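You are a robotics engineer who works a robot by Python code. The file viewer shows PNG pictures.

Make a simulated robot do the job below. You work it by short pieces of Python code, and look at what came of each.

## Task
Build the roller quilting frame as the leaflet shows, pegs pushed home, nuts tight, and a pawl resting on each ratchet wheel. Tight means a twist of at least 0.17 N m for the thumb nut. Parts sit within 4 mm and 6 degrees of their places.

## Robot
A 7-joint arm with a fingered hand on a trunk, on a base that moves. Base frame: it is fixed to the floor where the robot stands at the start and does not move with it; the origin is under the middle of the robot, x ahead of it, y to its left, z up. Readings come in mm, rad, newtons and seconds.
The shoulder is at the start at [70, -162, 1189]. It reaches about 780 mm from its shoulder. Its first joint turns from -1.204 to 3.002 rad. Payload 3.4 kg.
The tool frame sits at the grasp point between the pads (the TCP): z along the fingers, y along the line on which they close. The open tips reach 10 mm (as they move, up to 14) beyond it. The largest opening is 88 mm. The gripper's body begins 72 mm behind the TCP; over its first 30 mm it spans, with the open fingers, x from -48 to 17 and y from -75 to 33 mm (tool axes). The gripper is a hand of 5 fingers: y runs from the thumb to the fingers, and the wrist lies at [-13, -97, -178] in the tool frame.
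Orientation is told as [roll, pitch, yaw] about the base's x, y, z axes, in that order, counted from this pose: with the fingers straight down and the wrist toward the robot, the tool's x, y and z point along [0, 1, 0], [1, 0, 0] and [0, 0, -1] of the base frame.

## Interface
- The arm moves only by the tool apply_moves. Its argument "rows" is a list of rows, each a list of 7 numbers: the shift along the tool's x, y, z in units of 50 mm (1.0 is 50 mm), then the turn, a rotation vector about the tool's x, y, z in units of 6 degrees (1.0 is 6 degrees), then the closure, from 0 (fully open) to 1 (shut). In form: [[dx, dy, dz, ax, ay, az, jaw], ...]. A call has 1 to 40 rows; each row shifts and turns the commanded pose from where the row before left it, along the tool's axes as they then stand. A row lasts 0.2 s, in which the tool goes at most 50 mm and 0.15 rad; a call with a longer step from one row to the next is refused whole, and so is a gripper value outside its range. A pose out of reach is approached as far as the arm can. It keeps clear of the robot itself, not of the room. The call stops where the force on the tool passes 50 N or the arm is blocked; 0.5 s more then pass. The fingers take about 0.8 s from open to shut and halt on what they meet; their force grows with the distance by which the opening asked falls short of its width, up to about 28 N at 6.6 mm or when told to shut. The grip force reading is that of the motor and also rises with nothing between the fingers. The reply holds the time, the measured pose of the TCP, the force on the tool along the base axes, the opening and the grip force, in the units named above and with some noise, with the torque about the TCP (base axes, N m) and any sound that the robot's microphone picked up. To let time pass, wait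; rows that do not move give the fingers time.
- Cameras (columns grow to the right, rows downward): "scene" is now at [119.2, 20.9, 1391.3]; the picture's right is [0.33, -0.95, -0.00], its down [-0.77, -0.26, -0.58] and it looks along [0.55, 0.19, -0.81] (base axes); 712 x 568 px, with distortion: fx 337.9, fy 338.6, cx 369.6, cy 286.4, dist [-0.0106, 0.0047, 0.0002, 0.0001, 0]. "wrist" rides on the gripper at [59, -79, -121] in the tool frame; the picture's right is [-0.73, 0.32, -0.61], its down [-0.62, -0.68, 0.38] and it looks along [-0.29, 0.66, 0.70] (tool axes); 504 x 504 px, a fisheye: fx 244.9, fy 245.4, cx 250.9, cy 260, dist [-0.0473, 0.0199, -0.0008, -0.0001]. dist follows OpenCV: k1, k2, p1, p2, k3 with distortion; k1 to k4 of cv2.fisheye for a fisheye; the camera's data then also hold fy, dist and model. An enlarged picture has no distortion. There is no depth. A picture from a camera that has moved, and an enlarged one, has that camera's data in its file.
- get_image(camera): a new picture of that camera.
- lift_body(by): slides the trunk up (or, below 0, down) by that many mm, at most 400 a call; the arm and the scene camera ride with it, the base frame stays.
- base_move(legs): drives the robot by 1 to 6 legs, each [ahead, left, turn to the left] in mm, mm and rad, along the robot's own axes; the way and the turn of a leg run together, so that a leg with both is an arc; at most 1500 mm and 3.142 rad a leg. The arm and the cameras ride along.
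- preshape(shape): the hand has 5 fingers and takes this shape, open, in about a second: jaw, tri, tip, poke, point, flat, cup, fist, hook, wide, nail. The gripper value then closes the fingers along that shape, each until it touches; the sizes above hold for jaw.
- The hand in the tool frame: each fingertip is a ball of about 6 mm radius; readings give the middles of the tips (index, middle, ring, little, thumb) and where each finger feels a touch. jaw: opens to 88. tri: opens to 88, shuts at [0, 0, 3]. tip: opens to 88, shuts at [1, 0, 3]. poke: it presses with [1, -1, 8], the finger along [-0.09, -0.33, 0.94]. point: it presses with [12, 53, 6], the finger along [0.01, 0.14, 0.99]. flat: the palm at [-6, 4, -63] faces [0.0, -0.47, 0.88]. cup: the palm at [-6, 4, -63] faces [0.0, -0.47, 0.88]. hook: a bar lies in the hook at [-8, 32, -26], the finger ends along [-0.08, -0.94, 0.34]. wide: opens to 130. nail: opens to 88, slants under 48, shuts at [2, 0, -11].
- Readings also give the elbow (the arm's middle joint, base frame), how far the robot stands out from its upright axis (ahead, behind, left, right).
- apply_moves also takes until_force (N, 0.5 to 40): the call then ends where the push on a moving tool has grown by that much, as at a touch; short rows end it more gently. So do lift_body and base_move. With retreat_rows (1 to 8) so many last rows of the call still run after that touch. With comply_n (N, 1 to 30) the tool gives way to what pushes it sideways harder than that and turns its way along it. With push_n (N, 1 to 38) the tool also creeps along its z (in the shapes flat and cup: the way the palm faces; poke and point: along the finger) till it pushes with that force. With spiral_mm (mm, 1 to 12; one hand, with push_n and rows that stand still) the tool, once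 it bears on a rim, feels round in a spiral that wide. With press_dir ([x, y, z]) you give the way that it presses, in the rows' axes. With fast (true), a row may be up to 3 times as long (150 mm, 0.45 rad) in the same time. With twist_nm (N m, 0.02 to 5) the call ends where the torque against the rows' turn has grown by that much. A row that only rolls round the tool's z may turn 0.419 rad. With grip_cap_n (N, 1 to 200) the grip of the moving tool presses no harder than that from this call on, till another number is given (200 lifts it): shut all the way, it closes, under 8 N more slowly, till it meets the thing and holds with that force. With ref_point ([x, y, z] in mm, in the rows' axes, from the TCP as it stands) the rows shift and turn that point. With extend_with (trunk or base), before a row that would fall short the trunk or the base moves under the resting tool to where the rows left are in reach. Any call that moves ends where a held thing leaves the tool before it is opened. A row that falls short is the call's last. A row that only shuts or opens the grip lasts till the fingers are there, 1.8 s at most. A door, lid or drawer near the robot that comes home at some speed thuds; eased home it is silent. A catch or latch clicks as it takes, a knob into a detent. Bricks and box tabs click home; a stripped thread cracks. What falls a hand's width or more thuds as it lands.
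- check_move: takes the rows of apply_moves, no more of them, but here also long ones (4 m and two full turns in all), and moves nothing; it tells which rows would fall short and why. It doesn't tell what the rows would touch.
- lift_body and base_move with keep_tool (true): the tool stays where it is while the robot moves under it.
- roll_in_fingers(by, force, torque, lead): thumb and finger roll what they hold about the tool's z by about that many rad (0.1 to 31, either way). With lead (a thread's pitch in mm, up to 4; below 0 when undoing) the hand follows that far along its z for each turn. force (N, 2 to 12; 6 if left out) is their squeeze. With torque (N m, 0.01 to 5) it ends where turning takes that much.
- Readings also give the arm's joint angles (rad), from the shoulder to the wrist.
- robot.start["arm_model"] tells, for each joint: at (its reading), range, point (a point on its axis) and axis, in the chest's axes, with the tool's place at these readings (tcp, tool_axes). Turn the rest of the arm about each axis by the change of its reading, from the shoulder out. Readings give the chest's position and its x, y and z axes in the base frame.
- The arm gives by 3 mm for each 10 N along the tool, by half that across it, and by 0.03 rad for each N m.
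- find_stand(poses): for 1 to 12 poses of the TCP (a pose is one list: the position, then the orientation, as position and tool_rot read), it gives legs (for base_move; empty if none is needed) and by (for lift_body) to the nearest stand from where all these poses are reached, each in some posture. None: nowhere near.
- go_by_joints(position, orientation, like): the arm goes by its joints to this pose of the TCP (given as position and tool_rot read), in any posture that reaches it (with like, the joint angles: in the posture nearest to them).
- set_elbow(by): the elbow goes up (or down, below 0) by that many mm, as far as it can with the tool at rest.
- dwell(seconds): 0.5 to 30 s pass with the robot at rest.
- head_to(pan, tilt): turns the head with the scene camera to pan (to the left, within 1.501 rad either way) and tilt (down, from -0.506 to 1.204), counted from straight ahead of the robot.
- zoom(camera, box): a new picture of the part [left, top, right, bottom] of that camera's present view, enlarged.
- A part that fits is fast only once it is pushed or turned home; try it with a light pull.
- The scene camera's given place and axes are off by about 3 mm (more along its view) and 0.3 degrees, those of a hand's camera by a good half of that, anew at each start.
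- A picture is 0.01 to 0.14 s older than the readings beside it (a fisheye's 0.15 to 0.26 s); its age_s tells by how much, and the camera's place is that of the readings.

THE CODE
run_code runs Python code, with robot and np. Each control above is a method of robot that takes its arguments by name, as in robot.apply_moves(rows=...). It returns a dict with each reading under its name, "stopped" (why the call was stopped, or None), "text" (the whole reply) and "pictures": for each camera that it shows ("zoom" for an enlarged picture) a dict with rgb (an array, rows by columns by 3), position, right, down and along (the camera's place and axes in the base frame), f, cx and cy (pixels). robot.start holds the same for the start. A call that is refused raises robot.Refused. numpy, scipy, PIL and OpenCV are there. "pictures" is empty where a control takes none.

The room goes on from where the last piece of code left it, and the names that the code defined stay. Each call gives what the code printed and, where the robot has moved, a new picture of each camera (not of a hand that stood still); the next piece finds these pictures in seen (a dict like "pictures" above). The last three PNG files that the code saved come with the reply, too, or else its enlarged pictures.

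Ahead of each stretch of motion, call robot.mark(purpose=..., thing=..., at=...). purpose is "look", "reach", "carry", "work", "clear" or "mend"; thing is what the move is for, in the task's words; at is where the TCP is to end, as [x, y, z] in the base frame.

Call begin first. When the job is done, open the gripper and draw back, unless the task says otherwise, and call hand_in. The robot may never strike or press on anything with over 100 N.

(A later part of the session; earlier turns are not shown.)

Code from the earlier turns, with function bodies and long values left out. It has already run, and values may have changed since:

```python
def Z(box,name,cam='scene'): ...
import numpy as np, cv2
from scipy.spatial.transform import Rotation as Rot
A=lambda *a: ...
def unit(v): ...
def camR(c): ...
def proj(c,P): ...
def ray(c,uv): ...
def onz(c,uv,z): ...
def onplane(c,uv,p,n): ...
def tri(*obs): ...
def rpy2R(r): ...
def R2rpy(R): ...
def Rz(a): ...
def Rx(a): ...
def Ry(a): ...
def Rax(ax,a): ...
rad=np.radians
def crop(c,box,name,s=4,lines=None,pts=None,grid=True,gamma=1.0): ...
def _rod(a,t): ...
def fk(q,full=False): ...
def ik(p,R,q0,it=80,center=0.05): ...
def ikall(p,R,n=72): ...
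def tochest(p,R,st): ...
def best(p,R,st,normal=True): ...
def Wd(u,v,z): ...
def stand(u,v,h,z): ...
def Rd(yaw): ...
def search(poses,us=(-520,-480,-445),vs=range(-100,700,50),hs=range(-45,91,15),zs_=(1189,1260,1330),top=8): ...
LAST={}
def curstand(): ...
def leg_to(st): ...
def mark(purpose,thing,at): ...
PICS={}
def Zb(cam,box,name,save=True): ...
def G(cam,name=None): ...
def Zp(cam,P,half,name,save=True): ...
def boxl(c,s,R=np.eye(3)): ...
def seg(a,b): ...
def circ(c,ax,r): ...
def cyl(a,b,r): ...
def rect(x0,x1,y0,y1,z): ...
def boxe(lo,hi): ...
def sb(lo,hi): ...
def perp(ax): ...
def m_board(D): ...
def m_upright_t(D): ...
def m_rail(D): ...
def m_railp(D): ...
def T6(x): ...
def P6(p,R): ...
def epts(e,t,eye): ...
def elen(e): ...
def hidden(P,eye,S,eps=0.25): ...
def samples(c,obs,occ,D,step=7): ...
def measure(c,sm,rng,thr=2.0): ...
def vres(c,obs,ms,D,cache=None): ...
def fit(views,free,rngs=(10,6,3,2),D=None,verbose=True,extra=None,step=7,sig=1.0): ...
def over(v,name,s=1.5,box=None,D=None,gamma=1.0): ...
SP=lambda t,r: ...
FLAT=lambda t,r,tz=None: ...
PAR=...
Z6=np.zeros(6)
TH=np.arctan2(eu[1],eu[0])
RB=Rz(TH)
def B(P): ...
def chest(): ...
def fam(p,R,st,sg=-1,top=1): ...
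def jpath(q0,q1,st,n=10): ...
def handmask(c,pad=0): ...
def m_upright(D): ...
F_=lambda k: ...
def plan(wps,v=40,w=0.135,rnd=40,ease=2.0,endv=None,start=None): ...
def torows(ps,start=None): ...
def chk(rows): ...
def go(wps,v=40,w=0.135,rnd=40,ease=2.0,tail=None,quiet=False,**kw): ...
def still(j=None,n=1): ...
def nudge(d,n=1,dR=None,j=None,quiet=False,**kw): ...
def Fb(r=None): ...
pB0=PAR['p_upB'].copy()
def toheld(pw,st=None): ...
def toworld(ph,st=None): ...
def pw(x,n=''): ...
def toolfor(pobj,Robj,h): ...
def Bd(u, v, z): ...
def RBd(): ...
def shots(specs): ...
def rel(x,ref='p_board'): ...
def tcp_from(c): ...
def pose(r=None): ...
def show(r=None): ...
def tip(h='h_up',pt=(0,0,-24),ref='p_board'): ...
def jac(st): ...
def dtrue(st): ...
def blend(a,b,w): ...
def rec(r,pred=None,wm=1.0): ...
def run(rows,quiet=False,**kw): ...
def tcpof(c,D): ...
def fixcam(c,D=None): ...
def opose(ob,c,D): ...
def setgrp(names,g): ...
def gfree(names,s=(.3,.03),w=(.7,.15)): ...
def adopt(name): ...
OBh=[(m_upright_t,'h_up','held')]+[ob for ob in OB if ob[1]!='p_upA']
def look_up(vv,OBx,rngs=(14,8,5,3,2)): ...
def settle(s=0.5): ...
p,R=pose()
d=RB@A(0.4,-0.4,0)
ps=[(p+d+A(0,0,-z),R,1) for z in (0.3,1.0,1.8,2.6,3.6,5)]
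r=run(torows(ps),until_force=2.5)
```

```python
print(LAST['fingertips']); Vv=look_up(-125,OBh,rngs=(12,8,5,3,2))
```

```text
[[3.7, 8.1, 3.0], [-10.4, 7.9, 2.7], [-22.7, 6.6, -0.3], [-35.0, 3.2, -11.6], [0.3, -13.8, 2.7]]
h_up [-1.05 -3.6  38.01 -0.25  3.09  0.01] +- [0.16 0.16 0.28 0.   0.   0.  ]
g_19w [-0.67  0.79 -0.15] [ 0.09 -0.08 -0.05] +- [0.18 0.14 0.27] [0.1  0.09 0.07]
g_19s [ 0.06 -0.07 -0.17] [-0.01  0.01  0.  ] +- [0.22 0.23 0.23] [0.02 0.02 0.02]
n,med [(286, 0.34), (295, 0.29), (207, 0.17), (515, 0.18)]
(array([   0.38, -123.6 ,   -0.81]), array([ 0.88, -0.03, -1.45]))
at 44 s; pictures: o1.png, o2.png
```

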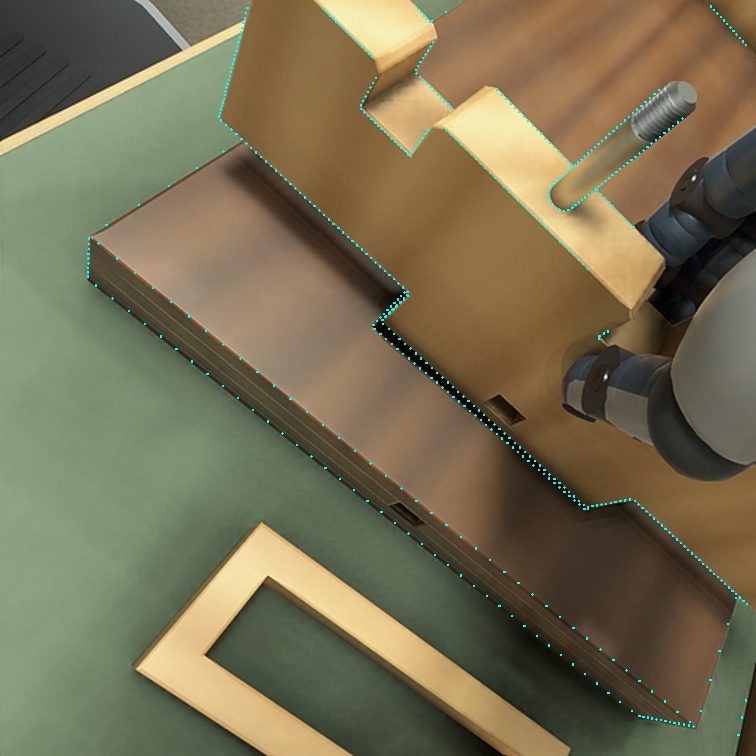

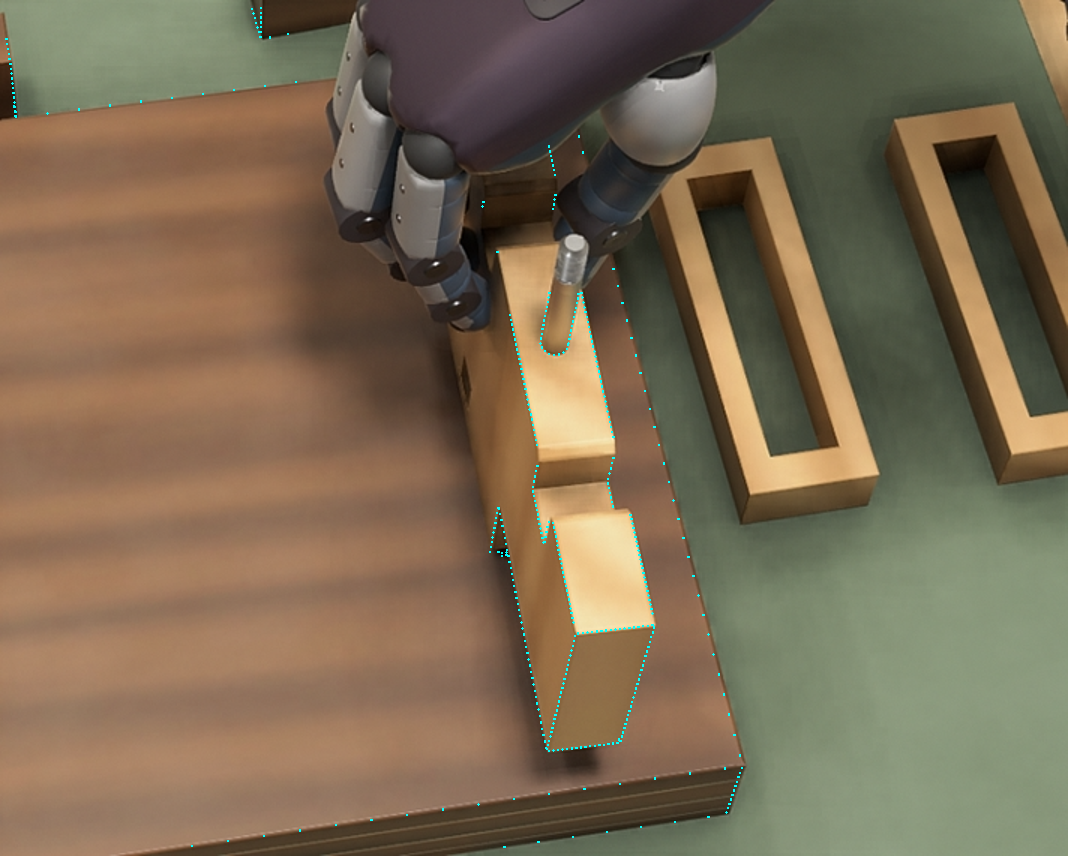

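```python
mark('mend','upright',Wd(0,-122,893))
def tpose(u,v,z,roll=0,pitch=0,yaw=0,h='h_up',pt=(0,0,-24)):
    Ro=RBd()@Rot.from_euler('xyz',rad(A(roll,pitch,yaw))).as_matrix(); return toolfor(Bd(u,v,z)-Ro@A(pt),Ro,PAR[h])
seq=[(0,-123.8,1.2,2.5,0.5,-1.0),(-0.6,-124,1.8,4.5,1.1,-0.6),(-0.6,-124,0.3,4.5,1.1,-0.6),(-0.3,-124.7,-0.8,4.5,1.1,-0.6),(0.3,-125.6,-1.5,4.5,1.1,-0.6),(0.8,-126.4,-2.2,4.5,1.1,-0.6),(0.6,-126.0,-3.2,3.0,0.6,-0.6),(0.3,-125.4,-4.5,1.5,0.2,-0.6),(0,-125,-6.5,0.3,0,-0.6)]
r=run(torows([(*tpose(*s),1) for s in seq]),until_force=8); print(tip())
```

```text
t 46.0 B [  -0.9  -122.97  909.88] rpy [ 2.09 -0.94 98.5 ] (read-true [ 1.19  0.34 -0.38] ) F [-0.43 -0.11 -1.2 ] T [-0.02  0.01  0.06] w 5.8 g 27.9 q [ 1.3   1.08 -1.91  1.56  2.24 -0.75 -1.45] stop: None
    {'touch': [[5.5, 6.7, 3.5], [-9.7, 4.1, 3.0], [-21.7, 1.9, -0.2], [-33.9, 0.5, -10.5], [-0.1, -10.9, 2.1]]}
(array([   0.33, -125.1 ,   -6.58]), array([ 0.27, -0.02, -0.59]))
at 46 s; pictures: scene, wrist
```

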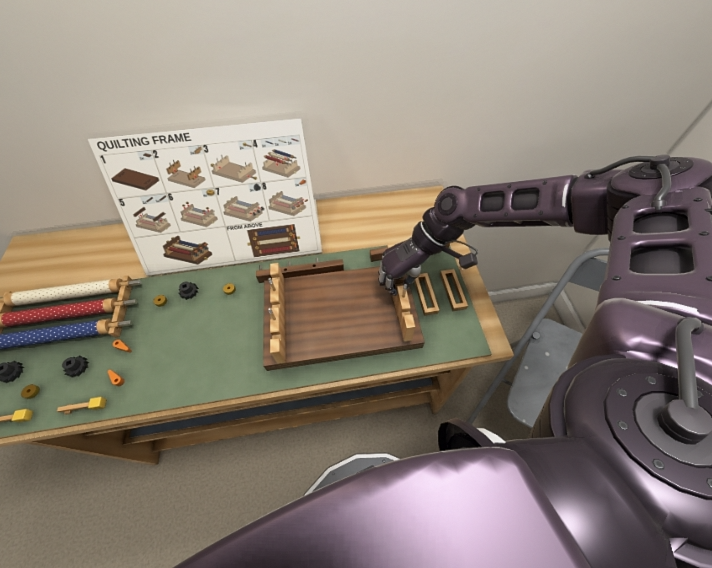

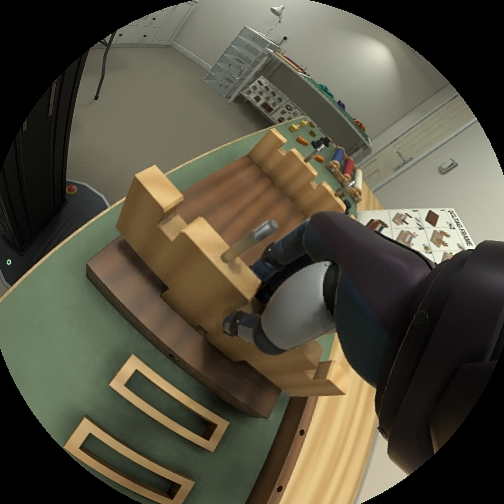

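```python
mark('work','upright',Wd(0,-122,892))
nudge((0,0,-21.5),n=6,until_force=10); print(tip()); Vv=look_up(-125,OBh,rngs=(12,8,5,3,2))
```

```text
t 47.6 B [   0.46 -123.71  892.38] rpy [ 1.71 -0.92 98.52] (read-true [ 0.18 -0.13 -0.58] ) F [-0.14 -0.17  7.  ] T [-0.06 -0.02  0.06] w 5.8 g 28.3 q [ 1.24  1.06 -1.89  1.51  2.26 -0.73 -1.49] stop: None
    {'touch': [[5.6, 6.9, 3.2], [-10.3, 3.3, 3.0], [-21.3, 2.3, -0.2], [-33.7, -0.3, -11.5], [0.1, -10.4, 2.1]]}
(array([   2.11, -125.79,  -24.08]), array([ 0.32, -0.4 , -0.58]))
h_up [-1.16 -3.65 37.77 -0.25  3.1   0.02] +- [0.19 0.18 0.28 0.   0.   0.  ]
g_20w [-1.53  0.35 -0.03] [ 0.07 -0.02 -0.06] +- [0.19 0.12 0.25] [0.09 0.09 0.07]
g_20s [ 0.07 -0.09 -0.13] [-0.02  0.    0.01] +- [0.22 0.23 0.23] [0.02 0.02 0.02]
n,med [(260, 0.26), (287, 0.25), (200, 0.22), (518, 0.19)]
(array([   0.61, -125.15,  -23.88]), array([ 0.23,  0.12, -0.53]))
at 48 s; pictures: scene, wrist, o1.png, o2.png
```

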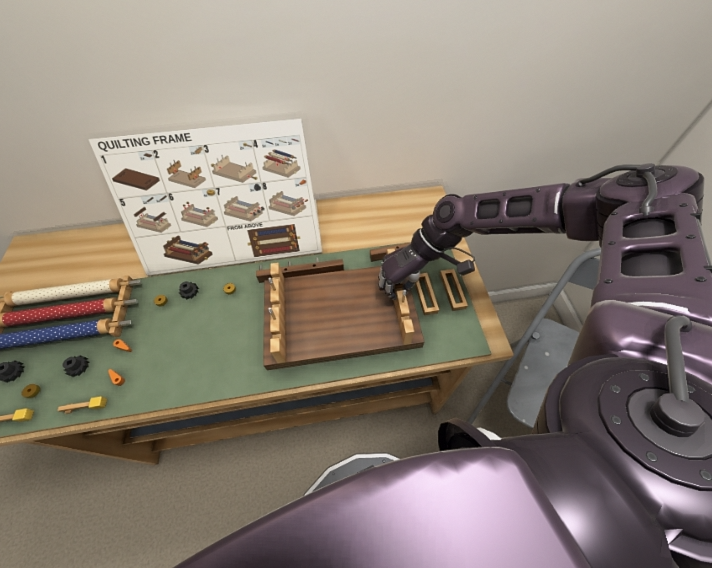

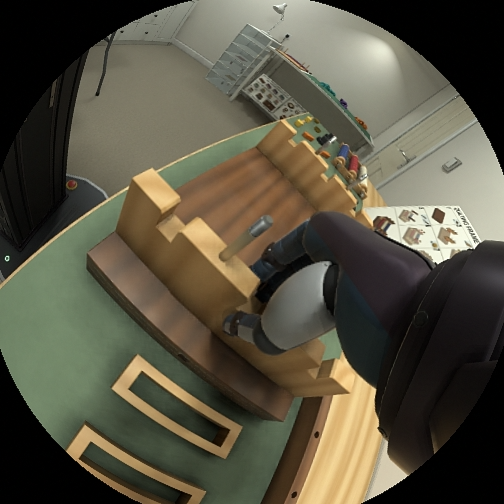

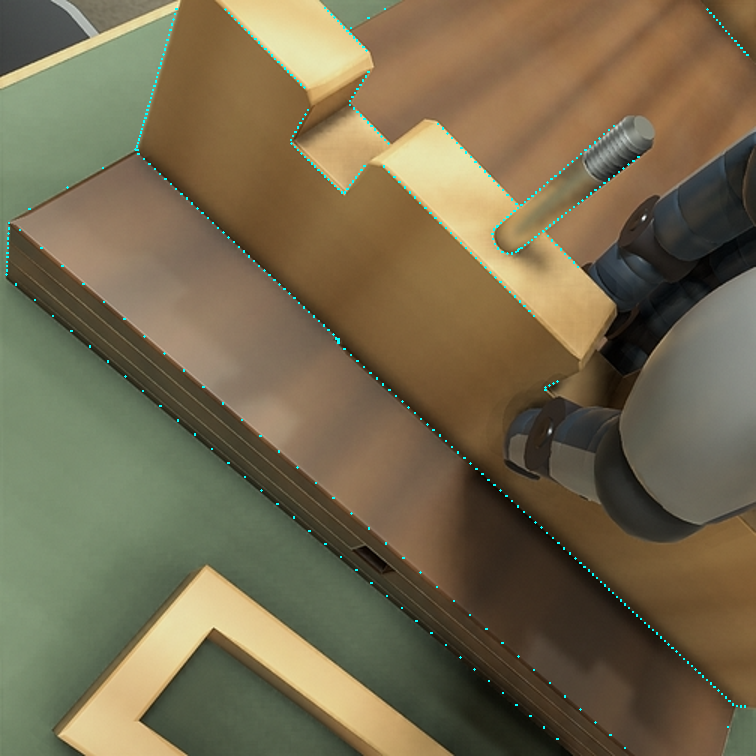

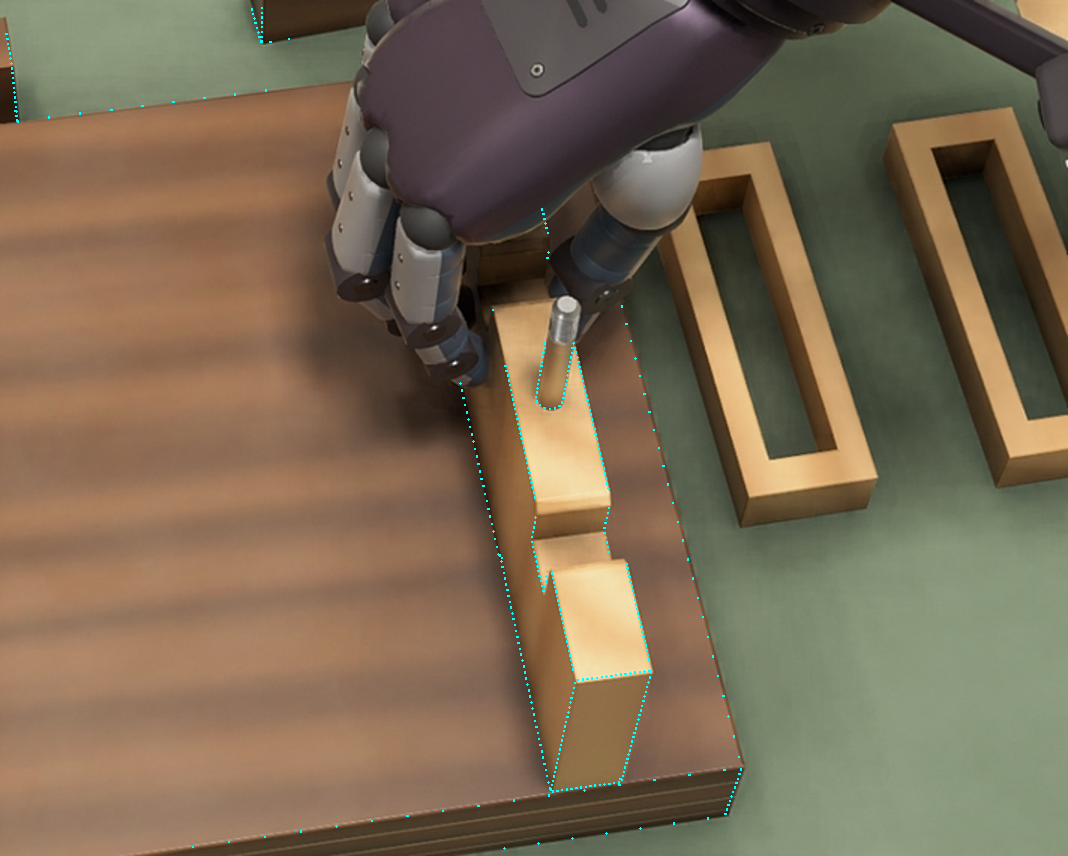

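```python
PAR['p_upR']=toworld(PAR['h_up'])
def m_holder(D):
    w,t,h,iw,it=D['holder']; E=boxe((-w/2,-t/2,0),(w/2,t/2,h))+rect(-iw/2,iw/2,-it/2,it/2,h)
    return E,[sb((-w/2,-t/2,0),(w/2,-it/2,h)),sb((-w/2,it/2,0),(w/2,t/2,h)),sb((-w/2,-t/2,0),(-iw/2,t/2,h)),sb((iw/2,-t/2,0),(w/2,t/2,h))]
def m_holes(D):
    a,b,z=D['hole']; l=D['board'][1]; mv=D['board'][5]; mt=D['board'][4]; E=[]
    for y in (-l/2,l/2,-mv+mt/2,mv-mt/2,-mv-mt/2,mv+mt/2):
        P=[(-a/2,y,z-b/2),(a/2,y,z-b/2),(a/2,y,z+b/2),(-a/2,y,z+b/2)]; E+=[seg(P[i],P[(i+1)%4]) for i in range(4)]
    return E,[]
PAR['holder']=A(98,33,12,82,17); PAR['hole']=A(9,9,-13)
PAR['p_hA']=PAR['p_upA'].copy(); PAR['p_hA'][2]=826.2; PAR['p_hB']=pB0.copy(); PAR['p_hB'][2]=826.2
Zp('wrist',Wd(0,-165,840),42,'k1',False); Zp('wrist',Wd(20,-215,835),85,'k2',False); Zp('scene',Wd(20,-215,835),59,'k3',False); setgrp(['k1','k2','k3'],'20')
OBk=[(m_board,'p_board'),(m_holes,'p_board'),(m_holder,'p_hA'),(m_holder,'p_hB')]
Vk=[(PICS[k],OBk,[(m_upright,'p_upR')]) for k in ['k1','k2','k3']]+[(PICS[k],OBk,[(m_upright_t,'p_upA')]) for k in ['w2','w4']]+[(PICS[k],OBk,[(m_upright_t,'h_up','held')]) for k in ['s14_0','s11_0']]
for g_ in ['0']:
    fit([(PICS[k],[(m_board,'p_board'),(m_upright,'p_upA')]) for k in ['w2','w4']],{'g_0w':(SP(.7,.15),Z6)},rngs=(6,3,2),verbose=False)
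fit(Vk,{'holder':3,'hole':2,'p_hA':FLAT(2,1,.3),'p_hB':FLAT(2,1,.3)},rngs=(12,8,5,3,2),step=4)
over(Vk[0],'o1');over(Vk[1],'o2');over(Vk[2],'o3')
```

```text
holder [98.79 31.91 16.32 83.11 17.09] +- [0.18 0.07 0.2  0.2  0.07]
hole [  8.28   6.11 -10.52] +- [0.65 0.53 0.27]
p_hA [  20.91 -196.84  826.43] rpy [0.02 0.05 0.9 ] +- [0.1  0.04 0.18] [0.   0.   0.06]
p_hB [  21.86 -261.36  826.34] rpy [0.01 0.05 0.76] +- [0.15 0.06 0.22] [0.   0.   0.07]
n,med [(142, 0.3), (625, 0.53), (486, 0.32), (441, 0.33), (372, 0.26), (345, 0.24), (365, 0.41)]
at 48 s; pictures: o1.png, o2.png, o3.png
```

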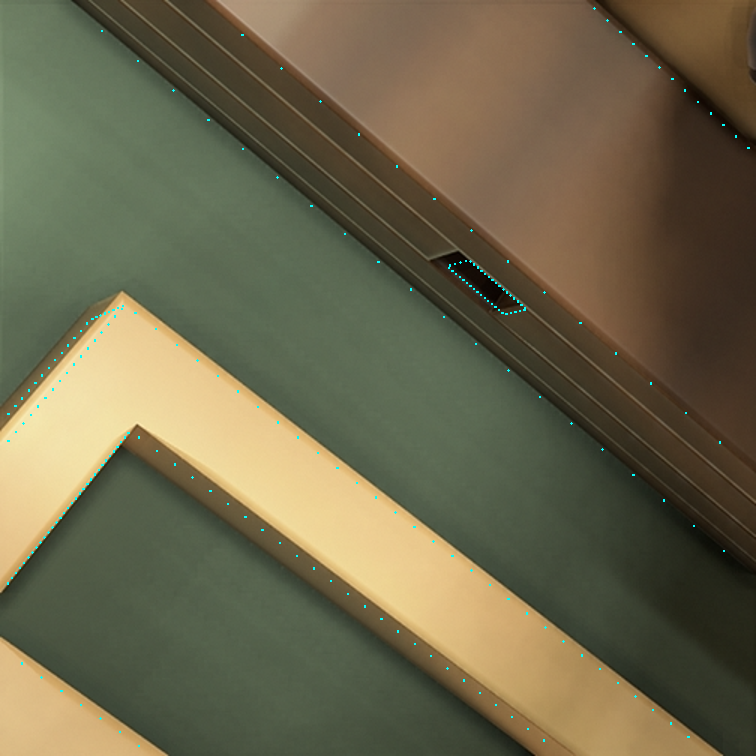

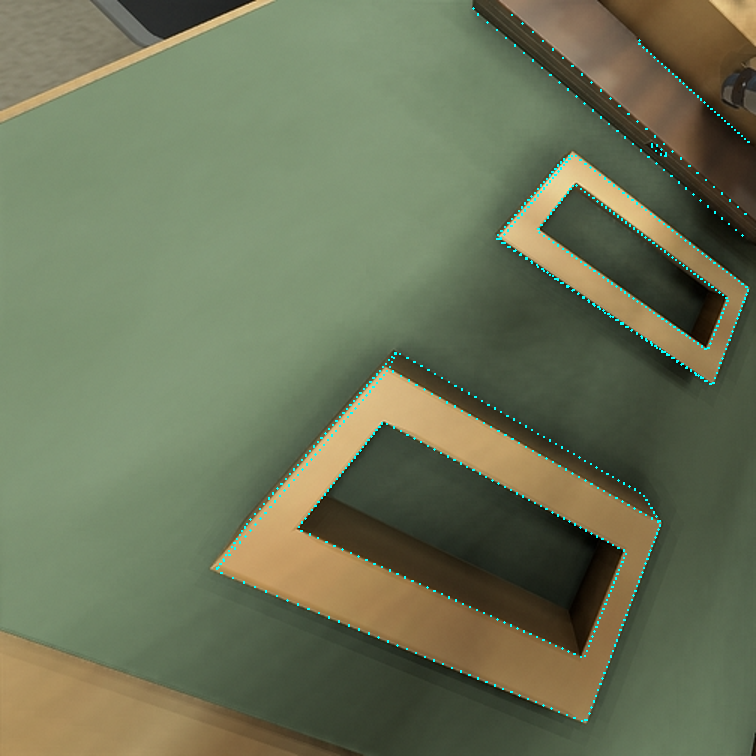

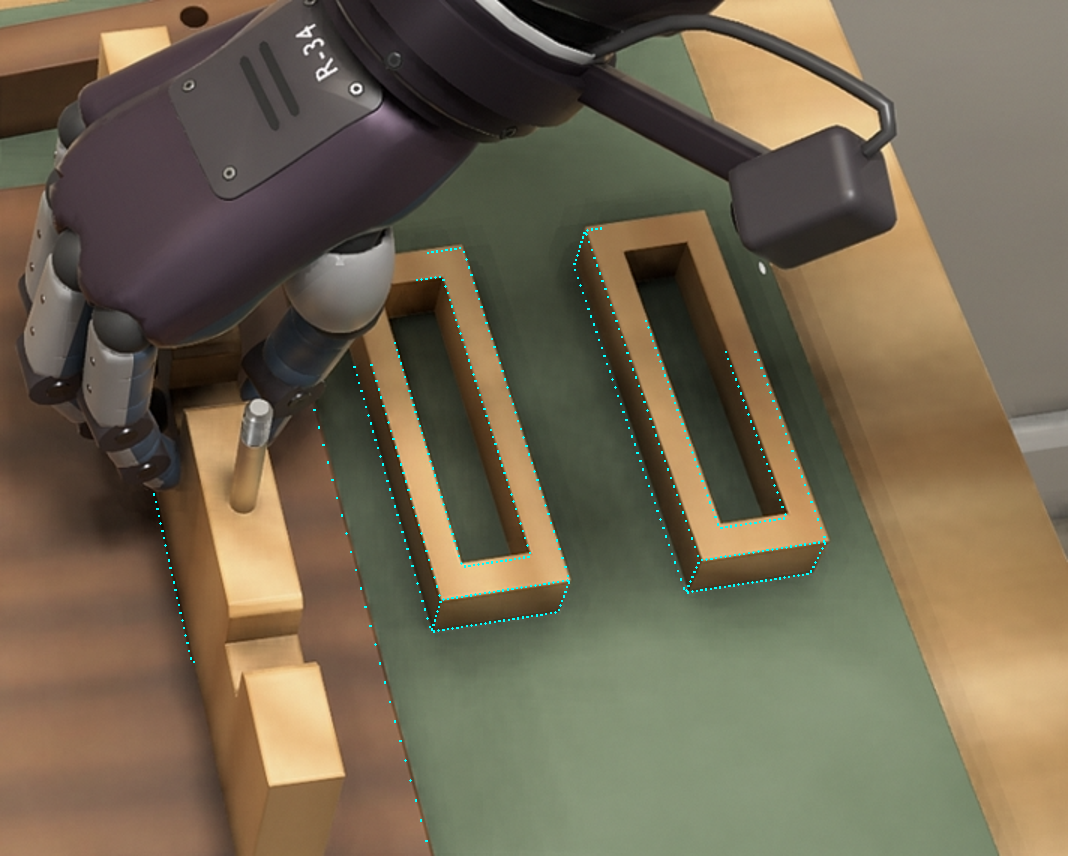

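```python
ZM=826.3
def m_nut(D):
    r,h,hr=D['nut']; return [circ((0,0,h),(0,0,1),r),circ((0,0,0),(0,0,1),r),cyl((0,0,0),(0,0,h),r),circ((0,0,h),(0,0,1),hr)],[('y',A(0,0,0),A(0,0,h),r)]
def m_peg(D):  # origin: middle of the head; shank along +y
    a,al,s,L=D['peg']; return boxe((-a/2,-al/2,-a/2),(a/2,al/2,a/2))+boxe((-s/2,al/2,-s/2),(s/2,al/2+L,s/2)),[sb((-a/2,-al/2,-a/2),(a/2,al/2,a/2)),sb((-s/2,0,-s/2),(s/2,al/2+L,s/2))]
Zp('scene',Wd(-120,500,835),59,'m1',False); Zp('scene',Wd(100,320,835),59,'m2',False); setgrp(['m1','m2'],'20')
for k in ['s1','s2','s3','s4','s5','left']: PICS[k]['grp']='g_0s'
c=G('scene'); c=fixcam(c)
for uv in [(492,355),(300,388),(100,419),(514,357),(300,396),(100,427)]: print(uv,B(onz(c,uv,ZM)))
f1,f2,f3=F_('s1'),F_('s2'),F_('s3')
PAR['nut']=A(12,11,3); PAR['peg']=A(20,20,8,60)
for n,cc,uv in [('p_n1',f1,(111,333)),('p_n2',f1,(494,289)),('p_n3',f3,(112,297)),('p_n4',f3,(558,319))]:
    P=onz(cc,uv,ZM+11); P[2]=ZM; PAR[n]=P6(P,RB)
for n,cc,uv in [('p_pg1',f1,(416,397)),('p_pg2',f2,(279,473))]:
    P=onz(cc,uv,ZM+20); P[2]=ZM+10; PAR[n]=P6(P,Rz(TH+rad(.9)))
OBm=[(m_nut,'p_n%d'%i) for i in (1,2,3,4)]+[(m_peg,'p_pg1'),(m_peg,'p_pg2')]
Vm=[(PICS[k],OBm) for k in ['s1','s2','s3','m1','m2']]
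fr={'p_n%d'%i:[3,3,0,0,0,0] for i in (1,2,3,4)}; fr.update({'p_pg1':FLAT(3,2,1),'p_pg2':FLAT(3,2,1),'nut':[1,2,1],'peg':[2,2,1,4]})
fit(Vm,fr,rngs=(12,8,5,3,2),step=4)
over(Vm[3],'o1'); over(Vm[4],'o2'); over(Vm[1],'o3')
```

```text
(492, 355) [-139.46 -299.    826.3 ]
(300, 388) [-146.36   95.62  826.3 ]
(100, 419) [-147.23  467.25  826.3 ]
(514, 357) [-150.65 -342.41  826.3 ]
(300, 396) [-161.79   96.33  826.3 ]
(100, 427) [-161.95  463.49  826.3 ]
p_n1 [-104.78  712.24  826.3 ] rpy [0. 0. 0.] +- [0.11 0.21 0.  ] [0. 0. 0.]
p_n2 [-74.85 607.7  826.3 ] rpy [0. 0. 0.] +- [0.09 0.16 0.  ] [0. 0. 0.]
p_n3 [ 95.87 394.93 826.3 ] rpy [0. 0. 0.] +- [0.14 0.14 0.  ] [0. 0. 0.]
p_n4 [103.57 243.72 826.3 ] rpy [0. 0. 0.] +- [0.14 0.12 0.  ] [0. 0. 0.]
p_pg1 [-121.75  601.31  836.21] rpy [0.   0.   0.61] +- [0.21 0.63 0.57] [0.   0.   0.15]
p_pg2 [-119.57  471.18  836.01] rpy [0.   0.   0.69] +- [0.11 0.26 0.3 ] [0.  0.  0.1]
nut [12.58 11.42  3.22] +- [0.04 0.13 0.1 ]
peg [17.43 18.63  7.54 58.83] +- [0.09 0.16 0.07 0.21]
n,med [(515, 0.45), (231, 0.45), (196, 0.42), (370, 0.52), (189, 0.45)]
at 48 s; pictures: o1.png, o2.png, o3.png
```

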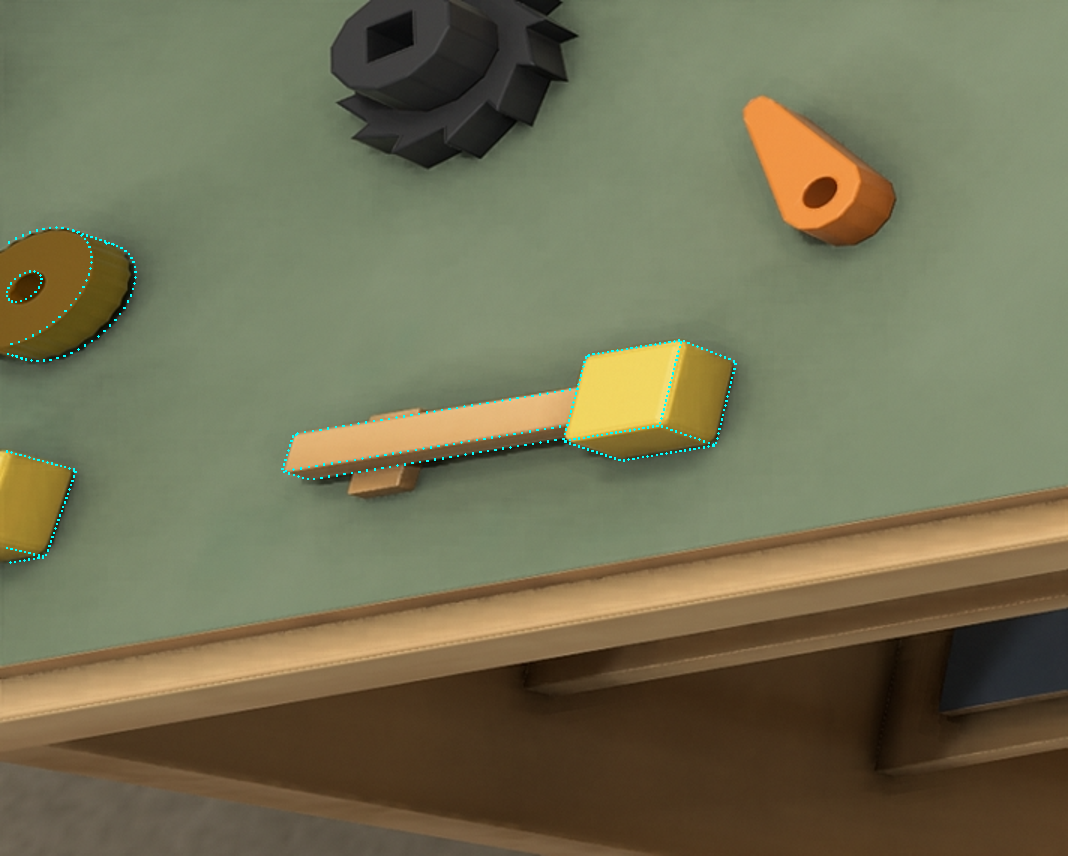

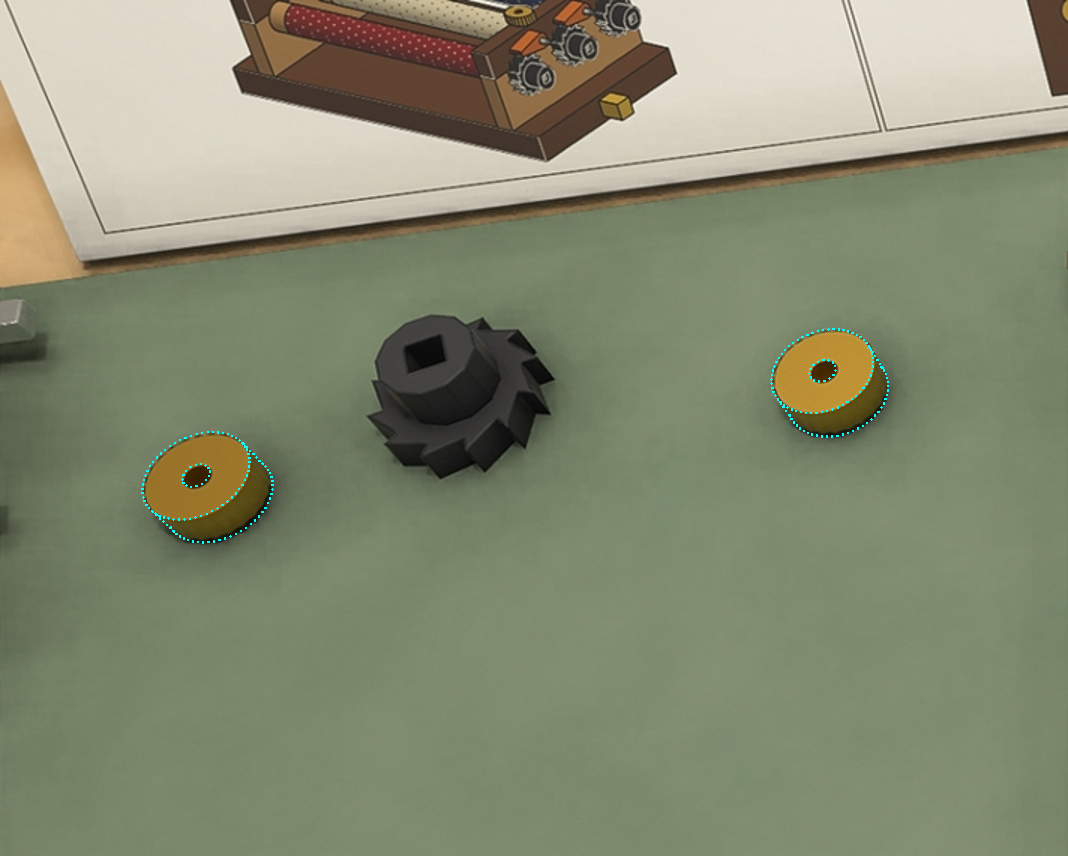

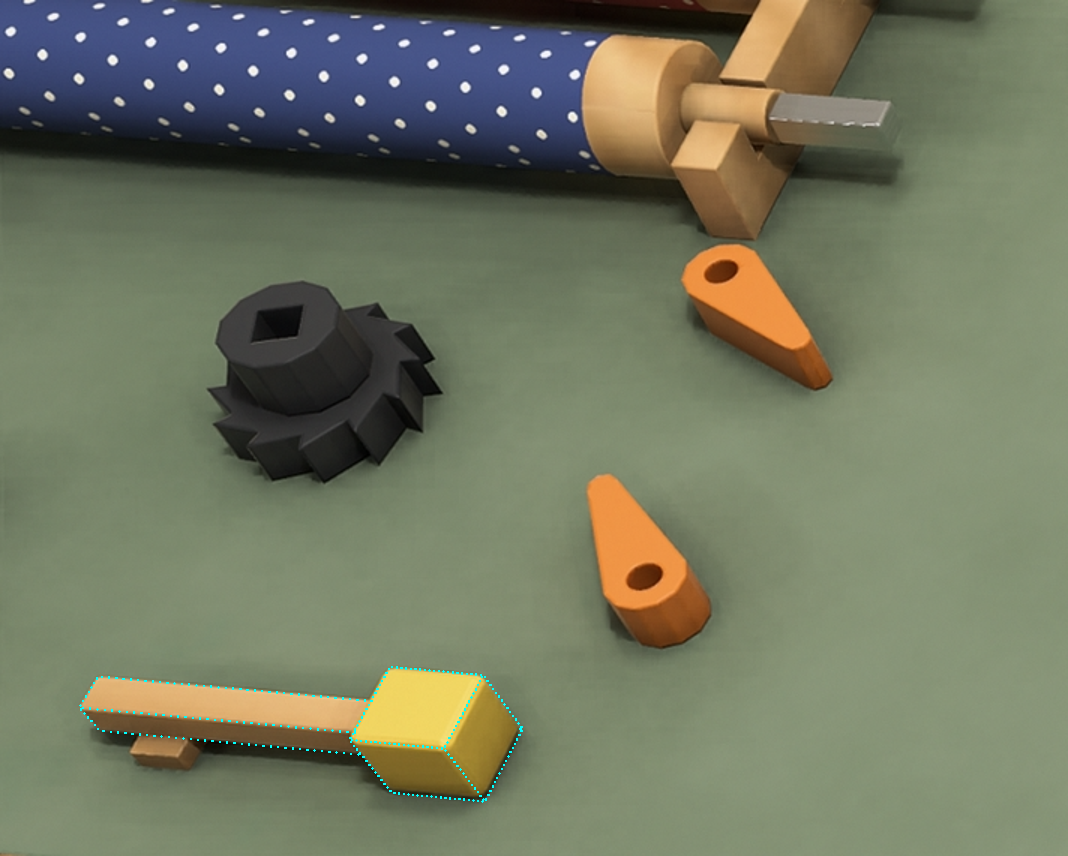

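```python
p,R=pose(); mark('clear','upright',p+A(0,0,90)); d=RB@A(-0.5,0,0)
run(torows([(p+d+A(0,0,1.5),R,1),(p+d+A(0,0,2),R,0.8),(p+d+A(0,0,2.5),R,0.55)]),quiet=True)
RgL=Rd(96.5); gL=Bd(-50,125,39)+RgL@A(0,3.3,0)
mark('reach','base board',gL); p,R=pose()
ps=plan([(p+A(0,0,100),None,0.5),(gL+A(0,0,100),RgL,0.5),(gL,RgL,0.55)],v=42,rnd=28)
rows=torows(ps); print(len(rows),chk(rows))
r=run(rows); print(B(gL))
OB=[(m_board,'p_board'),(m_upright,'p_upR'),(m_upright,'p_upL'),(m_rail,'p_rail2'),(m_railp,'p_rail1')]
nm=shots([('wrist',Wd(-70,125,880),100),('wrist',None,0),('scene',Wd(0,-125,875),59),('scene',Wd(0,20,860),100)])
Vv=[(PICS[k],OB) for k in nm]
fit(Vv,{'p_upR':SP(1,1),**gfree(nm)},rngs=(8,5,3,2),step=8); adopt(nm[0]); print(rel(PAR['p_upR'])); show()
over(Vv[3],'o1')
```

```text
13 every row is in reach
fingertips at the last pose, as now bent (base frame): [[504.0, 216.0, 888.0], [518.0, 221.0, 889.0], [530.0, 226.0, 892.0], [541.0, 231.0, 902.0], [525.0, 168.0, 889.0]]
t 52.4 B [-51.84 127.75 891.58] rpy [ 0.1   0.08 96.64] (read-true [-0.19 -0.09 -1.38] ) F [ 0.2  -0.04  0.4 ] T [ 0.01 -0.   -0.02] w 39.0 g 0.0 q [ 1.42  0.44 -2.14  1.63  1.58 -0.32 -0.3 ] stop: None
[-51.2  127.58 893.38]
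p_upR [  -0.52 -126.23  854.53] rpy [-0.11 -0.17 -0.41] +- [0.61 0.18 0.78] [0.15 0.27 0.07]
g_21w [-0.26  0.79  0.1 ] [-0.02 -0.04  0.04] +- [0.12 0.25 0.35] [0.13 0.11 0.1 ]
g_21s [-0.03 -0.04 -0.13] [-0.    0.01  0.  ] +- [0.23 0.24 0.25] [0.02 0.02 0.02]
n,med [(105, 0.48), (116, 0.31), (344, 0.23), (445, 0.22)]
(array([   0.59, -125.48,    0.15]), array([-0.11, -0.17, -0.35]))
t 52.4 B [-51.93 128.58 891.68] rpy [ 0.07  0.11 96.68] (read-true [-0.1  -0.92 -1.48] ) F [ 0.2  -0.04  0.4 ] T [ 0.01 -0.   -0.02] w 39.0 g 0.0 q [ 1.42  0.44 -2.14  1.63  1.58 -0.32 -0.3 ] stop: None
at 52 s; pictures: scene, wrist, o1.png
```

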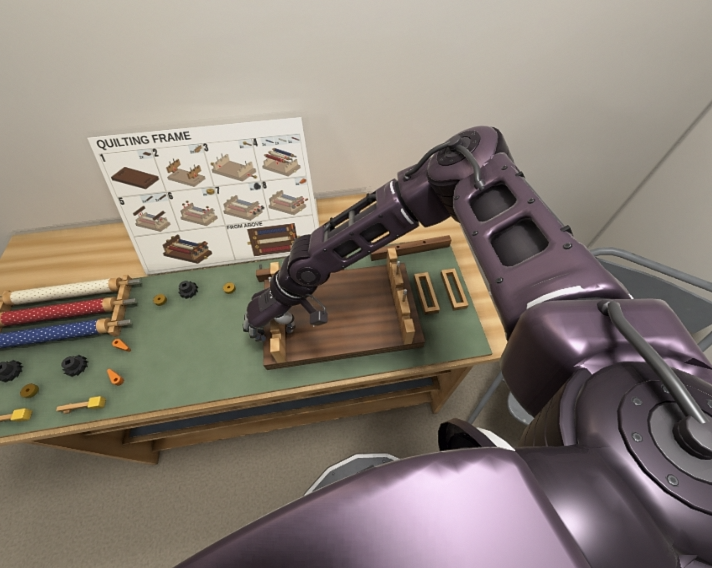

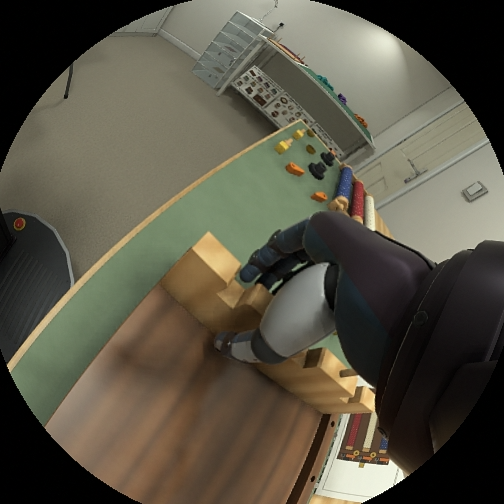

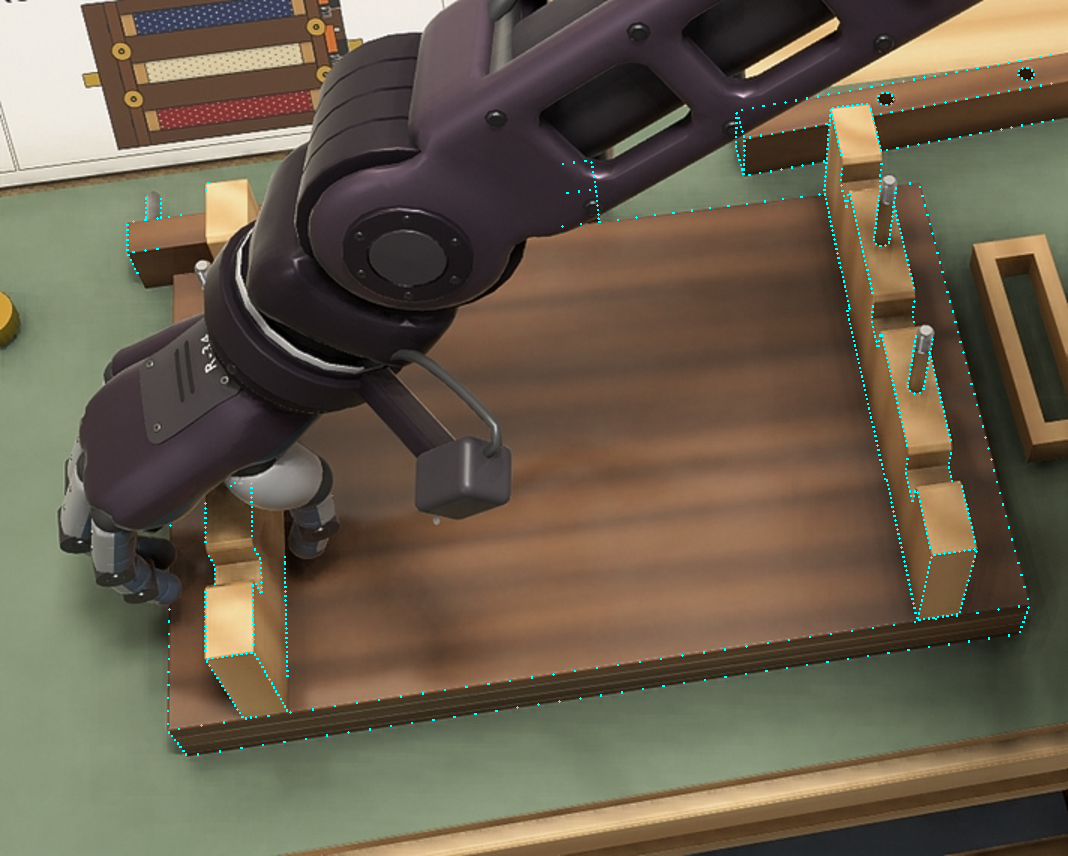

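```python
p,R=pose(); mark('carry','base board',p+RB@A(-36,85,0))
run(torows([(p,R,0.68),(p,R,1.0)]))
dirv=RB@A(-36,85,0); p,R=pose()
print(chk(torows([(p+dirv*t,R,1) for t in np.linspace(0.1,1.05,10)])))
r=run(torows([(p+dirv*t,R,1) for t in (0.03,0.07,0.12,0.17,0.22,0.27,0.32)]),until_force=24)
PAR['p_board0']=PAR['p_board'].copy()
def boardfit(guess=None,rngs=(14,8,5,3,2),extra_obs=(),spec=None,fr=None):
    if guess is not None: PAR['p_board'][:3]+=guess
    nm=shots(spec or [('scene',Bd(0,0,0),105),('scene',Bd(0,-125,20),59)])
    Vv=[(PICS[k],[(m_board,'p_board')]+list(extra_obs)+[ob for ob in OB if ob[1].startswith('p_rail')],OCC) for k in nm]
    f={'p_board':FLAT(5,3,0.2),**gfree(nm)}; f.update(fr or {})
    fit(Vv,f,rngs=rngs,step=8); return Vv
PAR['r_upL']=P6(A(0,125,0),np.eye(3)); PAR['r_upR']=P6(A(0.3,-125.2,0),np.eye(3))
OCC=[(m_upright,'r_upL','p_board'),(m_upright,'r_upR','p_board')]
Vv=boardfit(dirv*0.27); over(Vv[0],'o1')
```

```text
t 54.2 B [-51.95 128.6  891.69] rpy [ 0.07  0.1  96.68] (read-true [-0.05  0.18 -0.29] ) F [-0.19  0.34  0.39] T [ 0.02 -0.06  0.03] w 9.8 g 26.4 q [ 1.42  0.44 -2.14  1.63  1.58 -0.32 -0.3 ] stop: None
    {'touch': [[5.6, 2.9, 3.8], [-8.9, 1.3, 4.2], [-22.6, 0.1, 0.8], None, [-0.1, -13.7, 0.9]]}
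every row is in reach
fingertips at the last pose, as now bent (base frame): [[454.0, 279.0, 887.0], [468.0, 282.0, 887.0], [482.0, 285.0, 890.0], [494.0, 289.0, 901.0], [467.0, 256.0, 888.0]]
t 56.1 B [-62.56 151.48 891.08] rpy [ 0.1   0.47 96.85] (read-true [-0.31 -0.09 -0.28] ) F [ 2.89 -6.97  0.4 ] T [-0.13  0.01  0.09] w 3.6 g 28.2 q [ 1.42  0.36 -2.14  1.62  1.47 -0.33 -0.15] stop: None
    {'touch': [[5.7, 2.2, 3.4], [-5.7, 0.7, 2.6], [-21.9, -1.2, 0.1], [-33.1, -1.9, -11.6], [0.5, -15.0, 2.6]]}
p_board [-10.29  18.01 854.41] rpy [0.   0.   0.38] +- [0.22 0.23 0.19] [0.   0.   0.08]
g_22s [-0.05  0.01 -0.07] [0.   0.01 0.  ] +- [0.26 0.25 0.27] [0.02 0.02 0.03]
n,med [(276, 0.15), (122, 0.49)]
at 56 s; pictures: scene, wrist, o1.png
```

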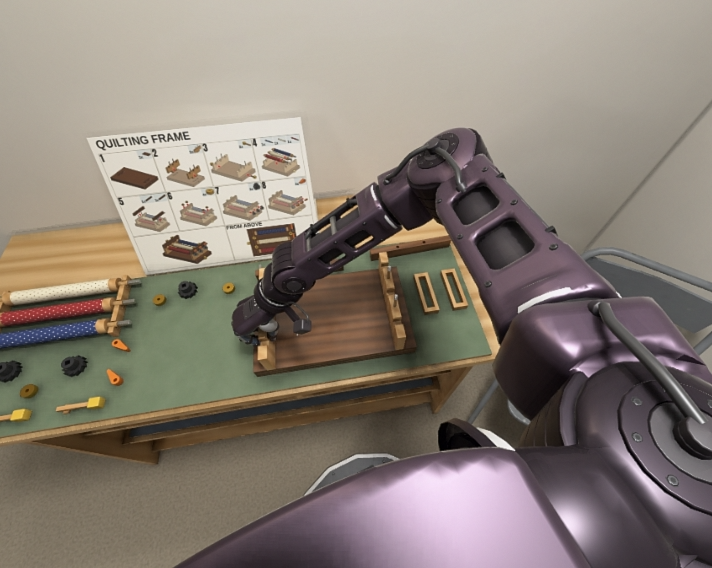

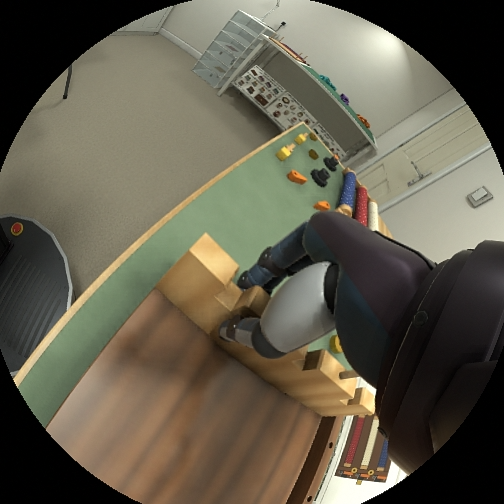

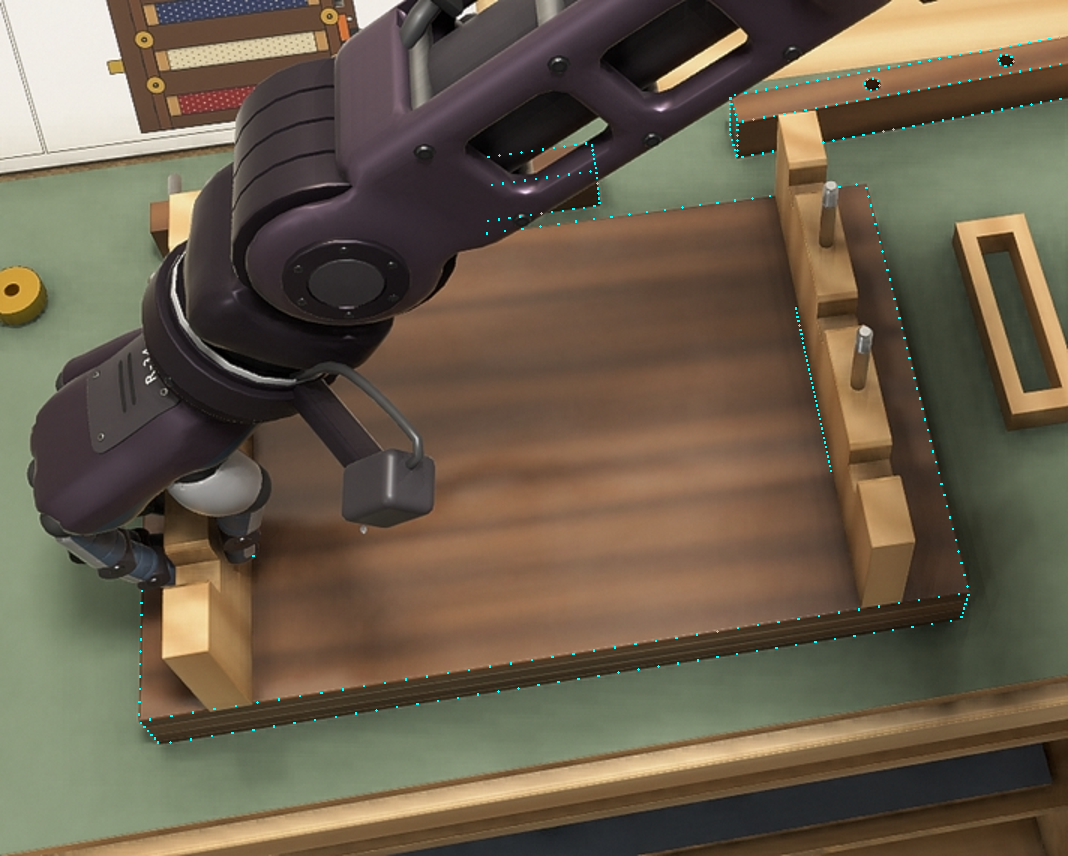

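```python
p,R=pose(); dv=RB@A(-26,67,0)
r=go([(p+dv,None,1)],v=10,ease=1.0,until_force=20) if False else run(torows([(p+dv*t,R,1) for t in (0.08,0.2,0.34,0.48,0.62,0.76,0.89,0.97,1.0)]))
r=nudge((1.3,-5.5,-1.5),n=2)
Vv=boardfit(dv,extra_obs=OCC); over(Vv[0],'o1')
```

```text
t 58.5 B [-88.54 218.23 891.35] rpy [ 0.09  0.47 96.83] (read-true [-0.21 -1.    0.55] ) F [ 3.26 -7.15  1.3 ] T [-0.07  0.01  0.04] w 2.4 g 27.8 q [ 1.34  0.19 -2.05  1.5   1.33 -0.41  0.02] stop: None
    {'touch': [[6.3, 2.2, 2.9], [-8.9, 0.3, 3.7], [-22.2, -1.1, 0.5], None, [1.4, -14.5, 2.7]]}
t 59.4 B [-87.69 216.06 891.94] rpy [-0.06  0.14 96.86] (read-true [-0.06 -0.37  0.16] ) F [ 1.57 -1.26  3.4 ] T [-0.02  0.01  0.1 ] w 2.4 g 27.9 q [ 1.34  0.2  -2.05  1.51  1.33 -0.41  0.02] stop: None
    {'touch': [[6.4, 3.3, 3.5], [-9.7, 1.1, 4.0], [-23.4, -0.3, 0.4], [-35.2, -1.4, -11.6], [0.8, -13.9, 2.5]]}
p_board [-35.6   83.97 854.43] rpy [ 0.    0.   -0.32] +- [0.25 0.27 0.19] [0.   0.   0.05]
g_23s [-0.04 -0.01 -0.08] [ 0.    0.01 -0.  ] +- [0.26 0.26 0.27] [0.02 0.02 0.03]
n,med [(431, 0.38), (304, 0.25)]
at 59 s; pictures: scene, wrist, o1.png
```

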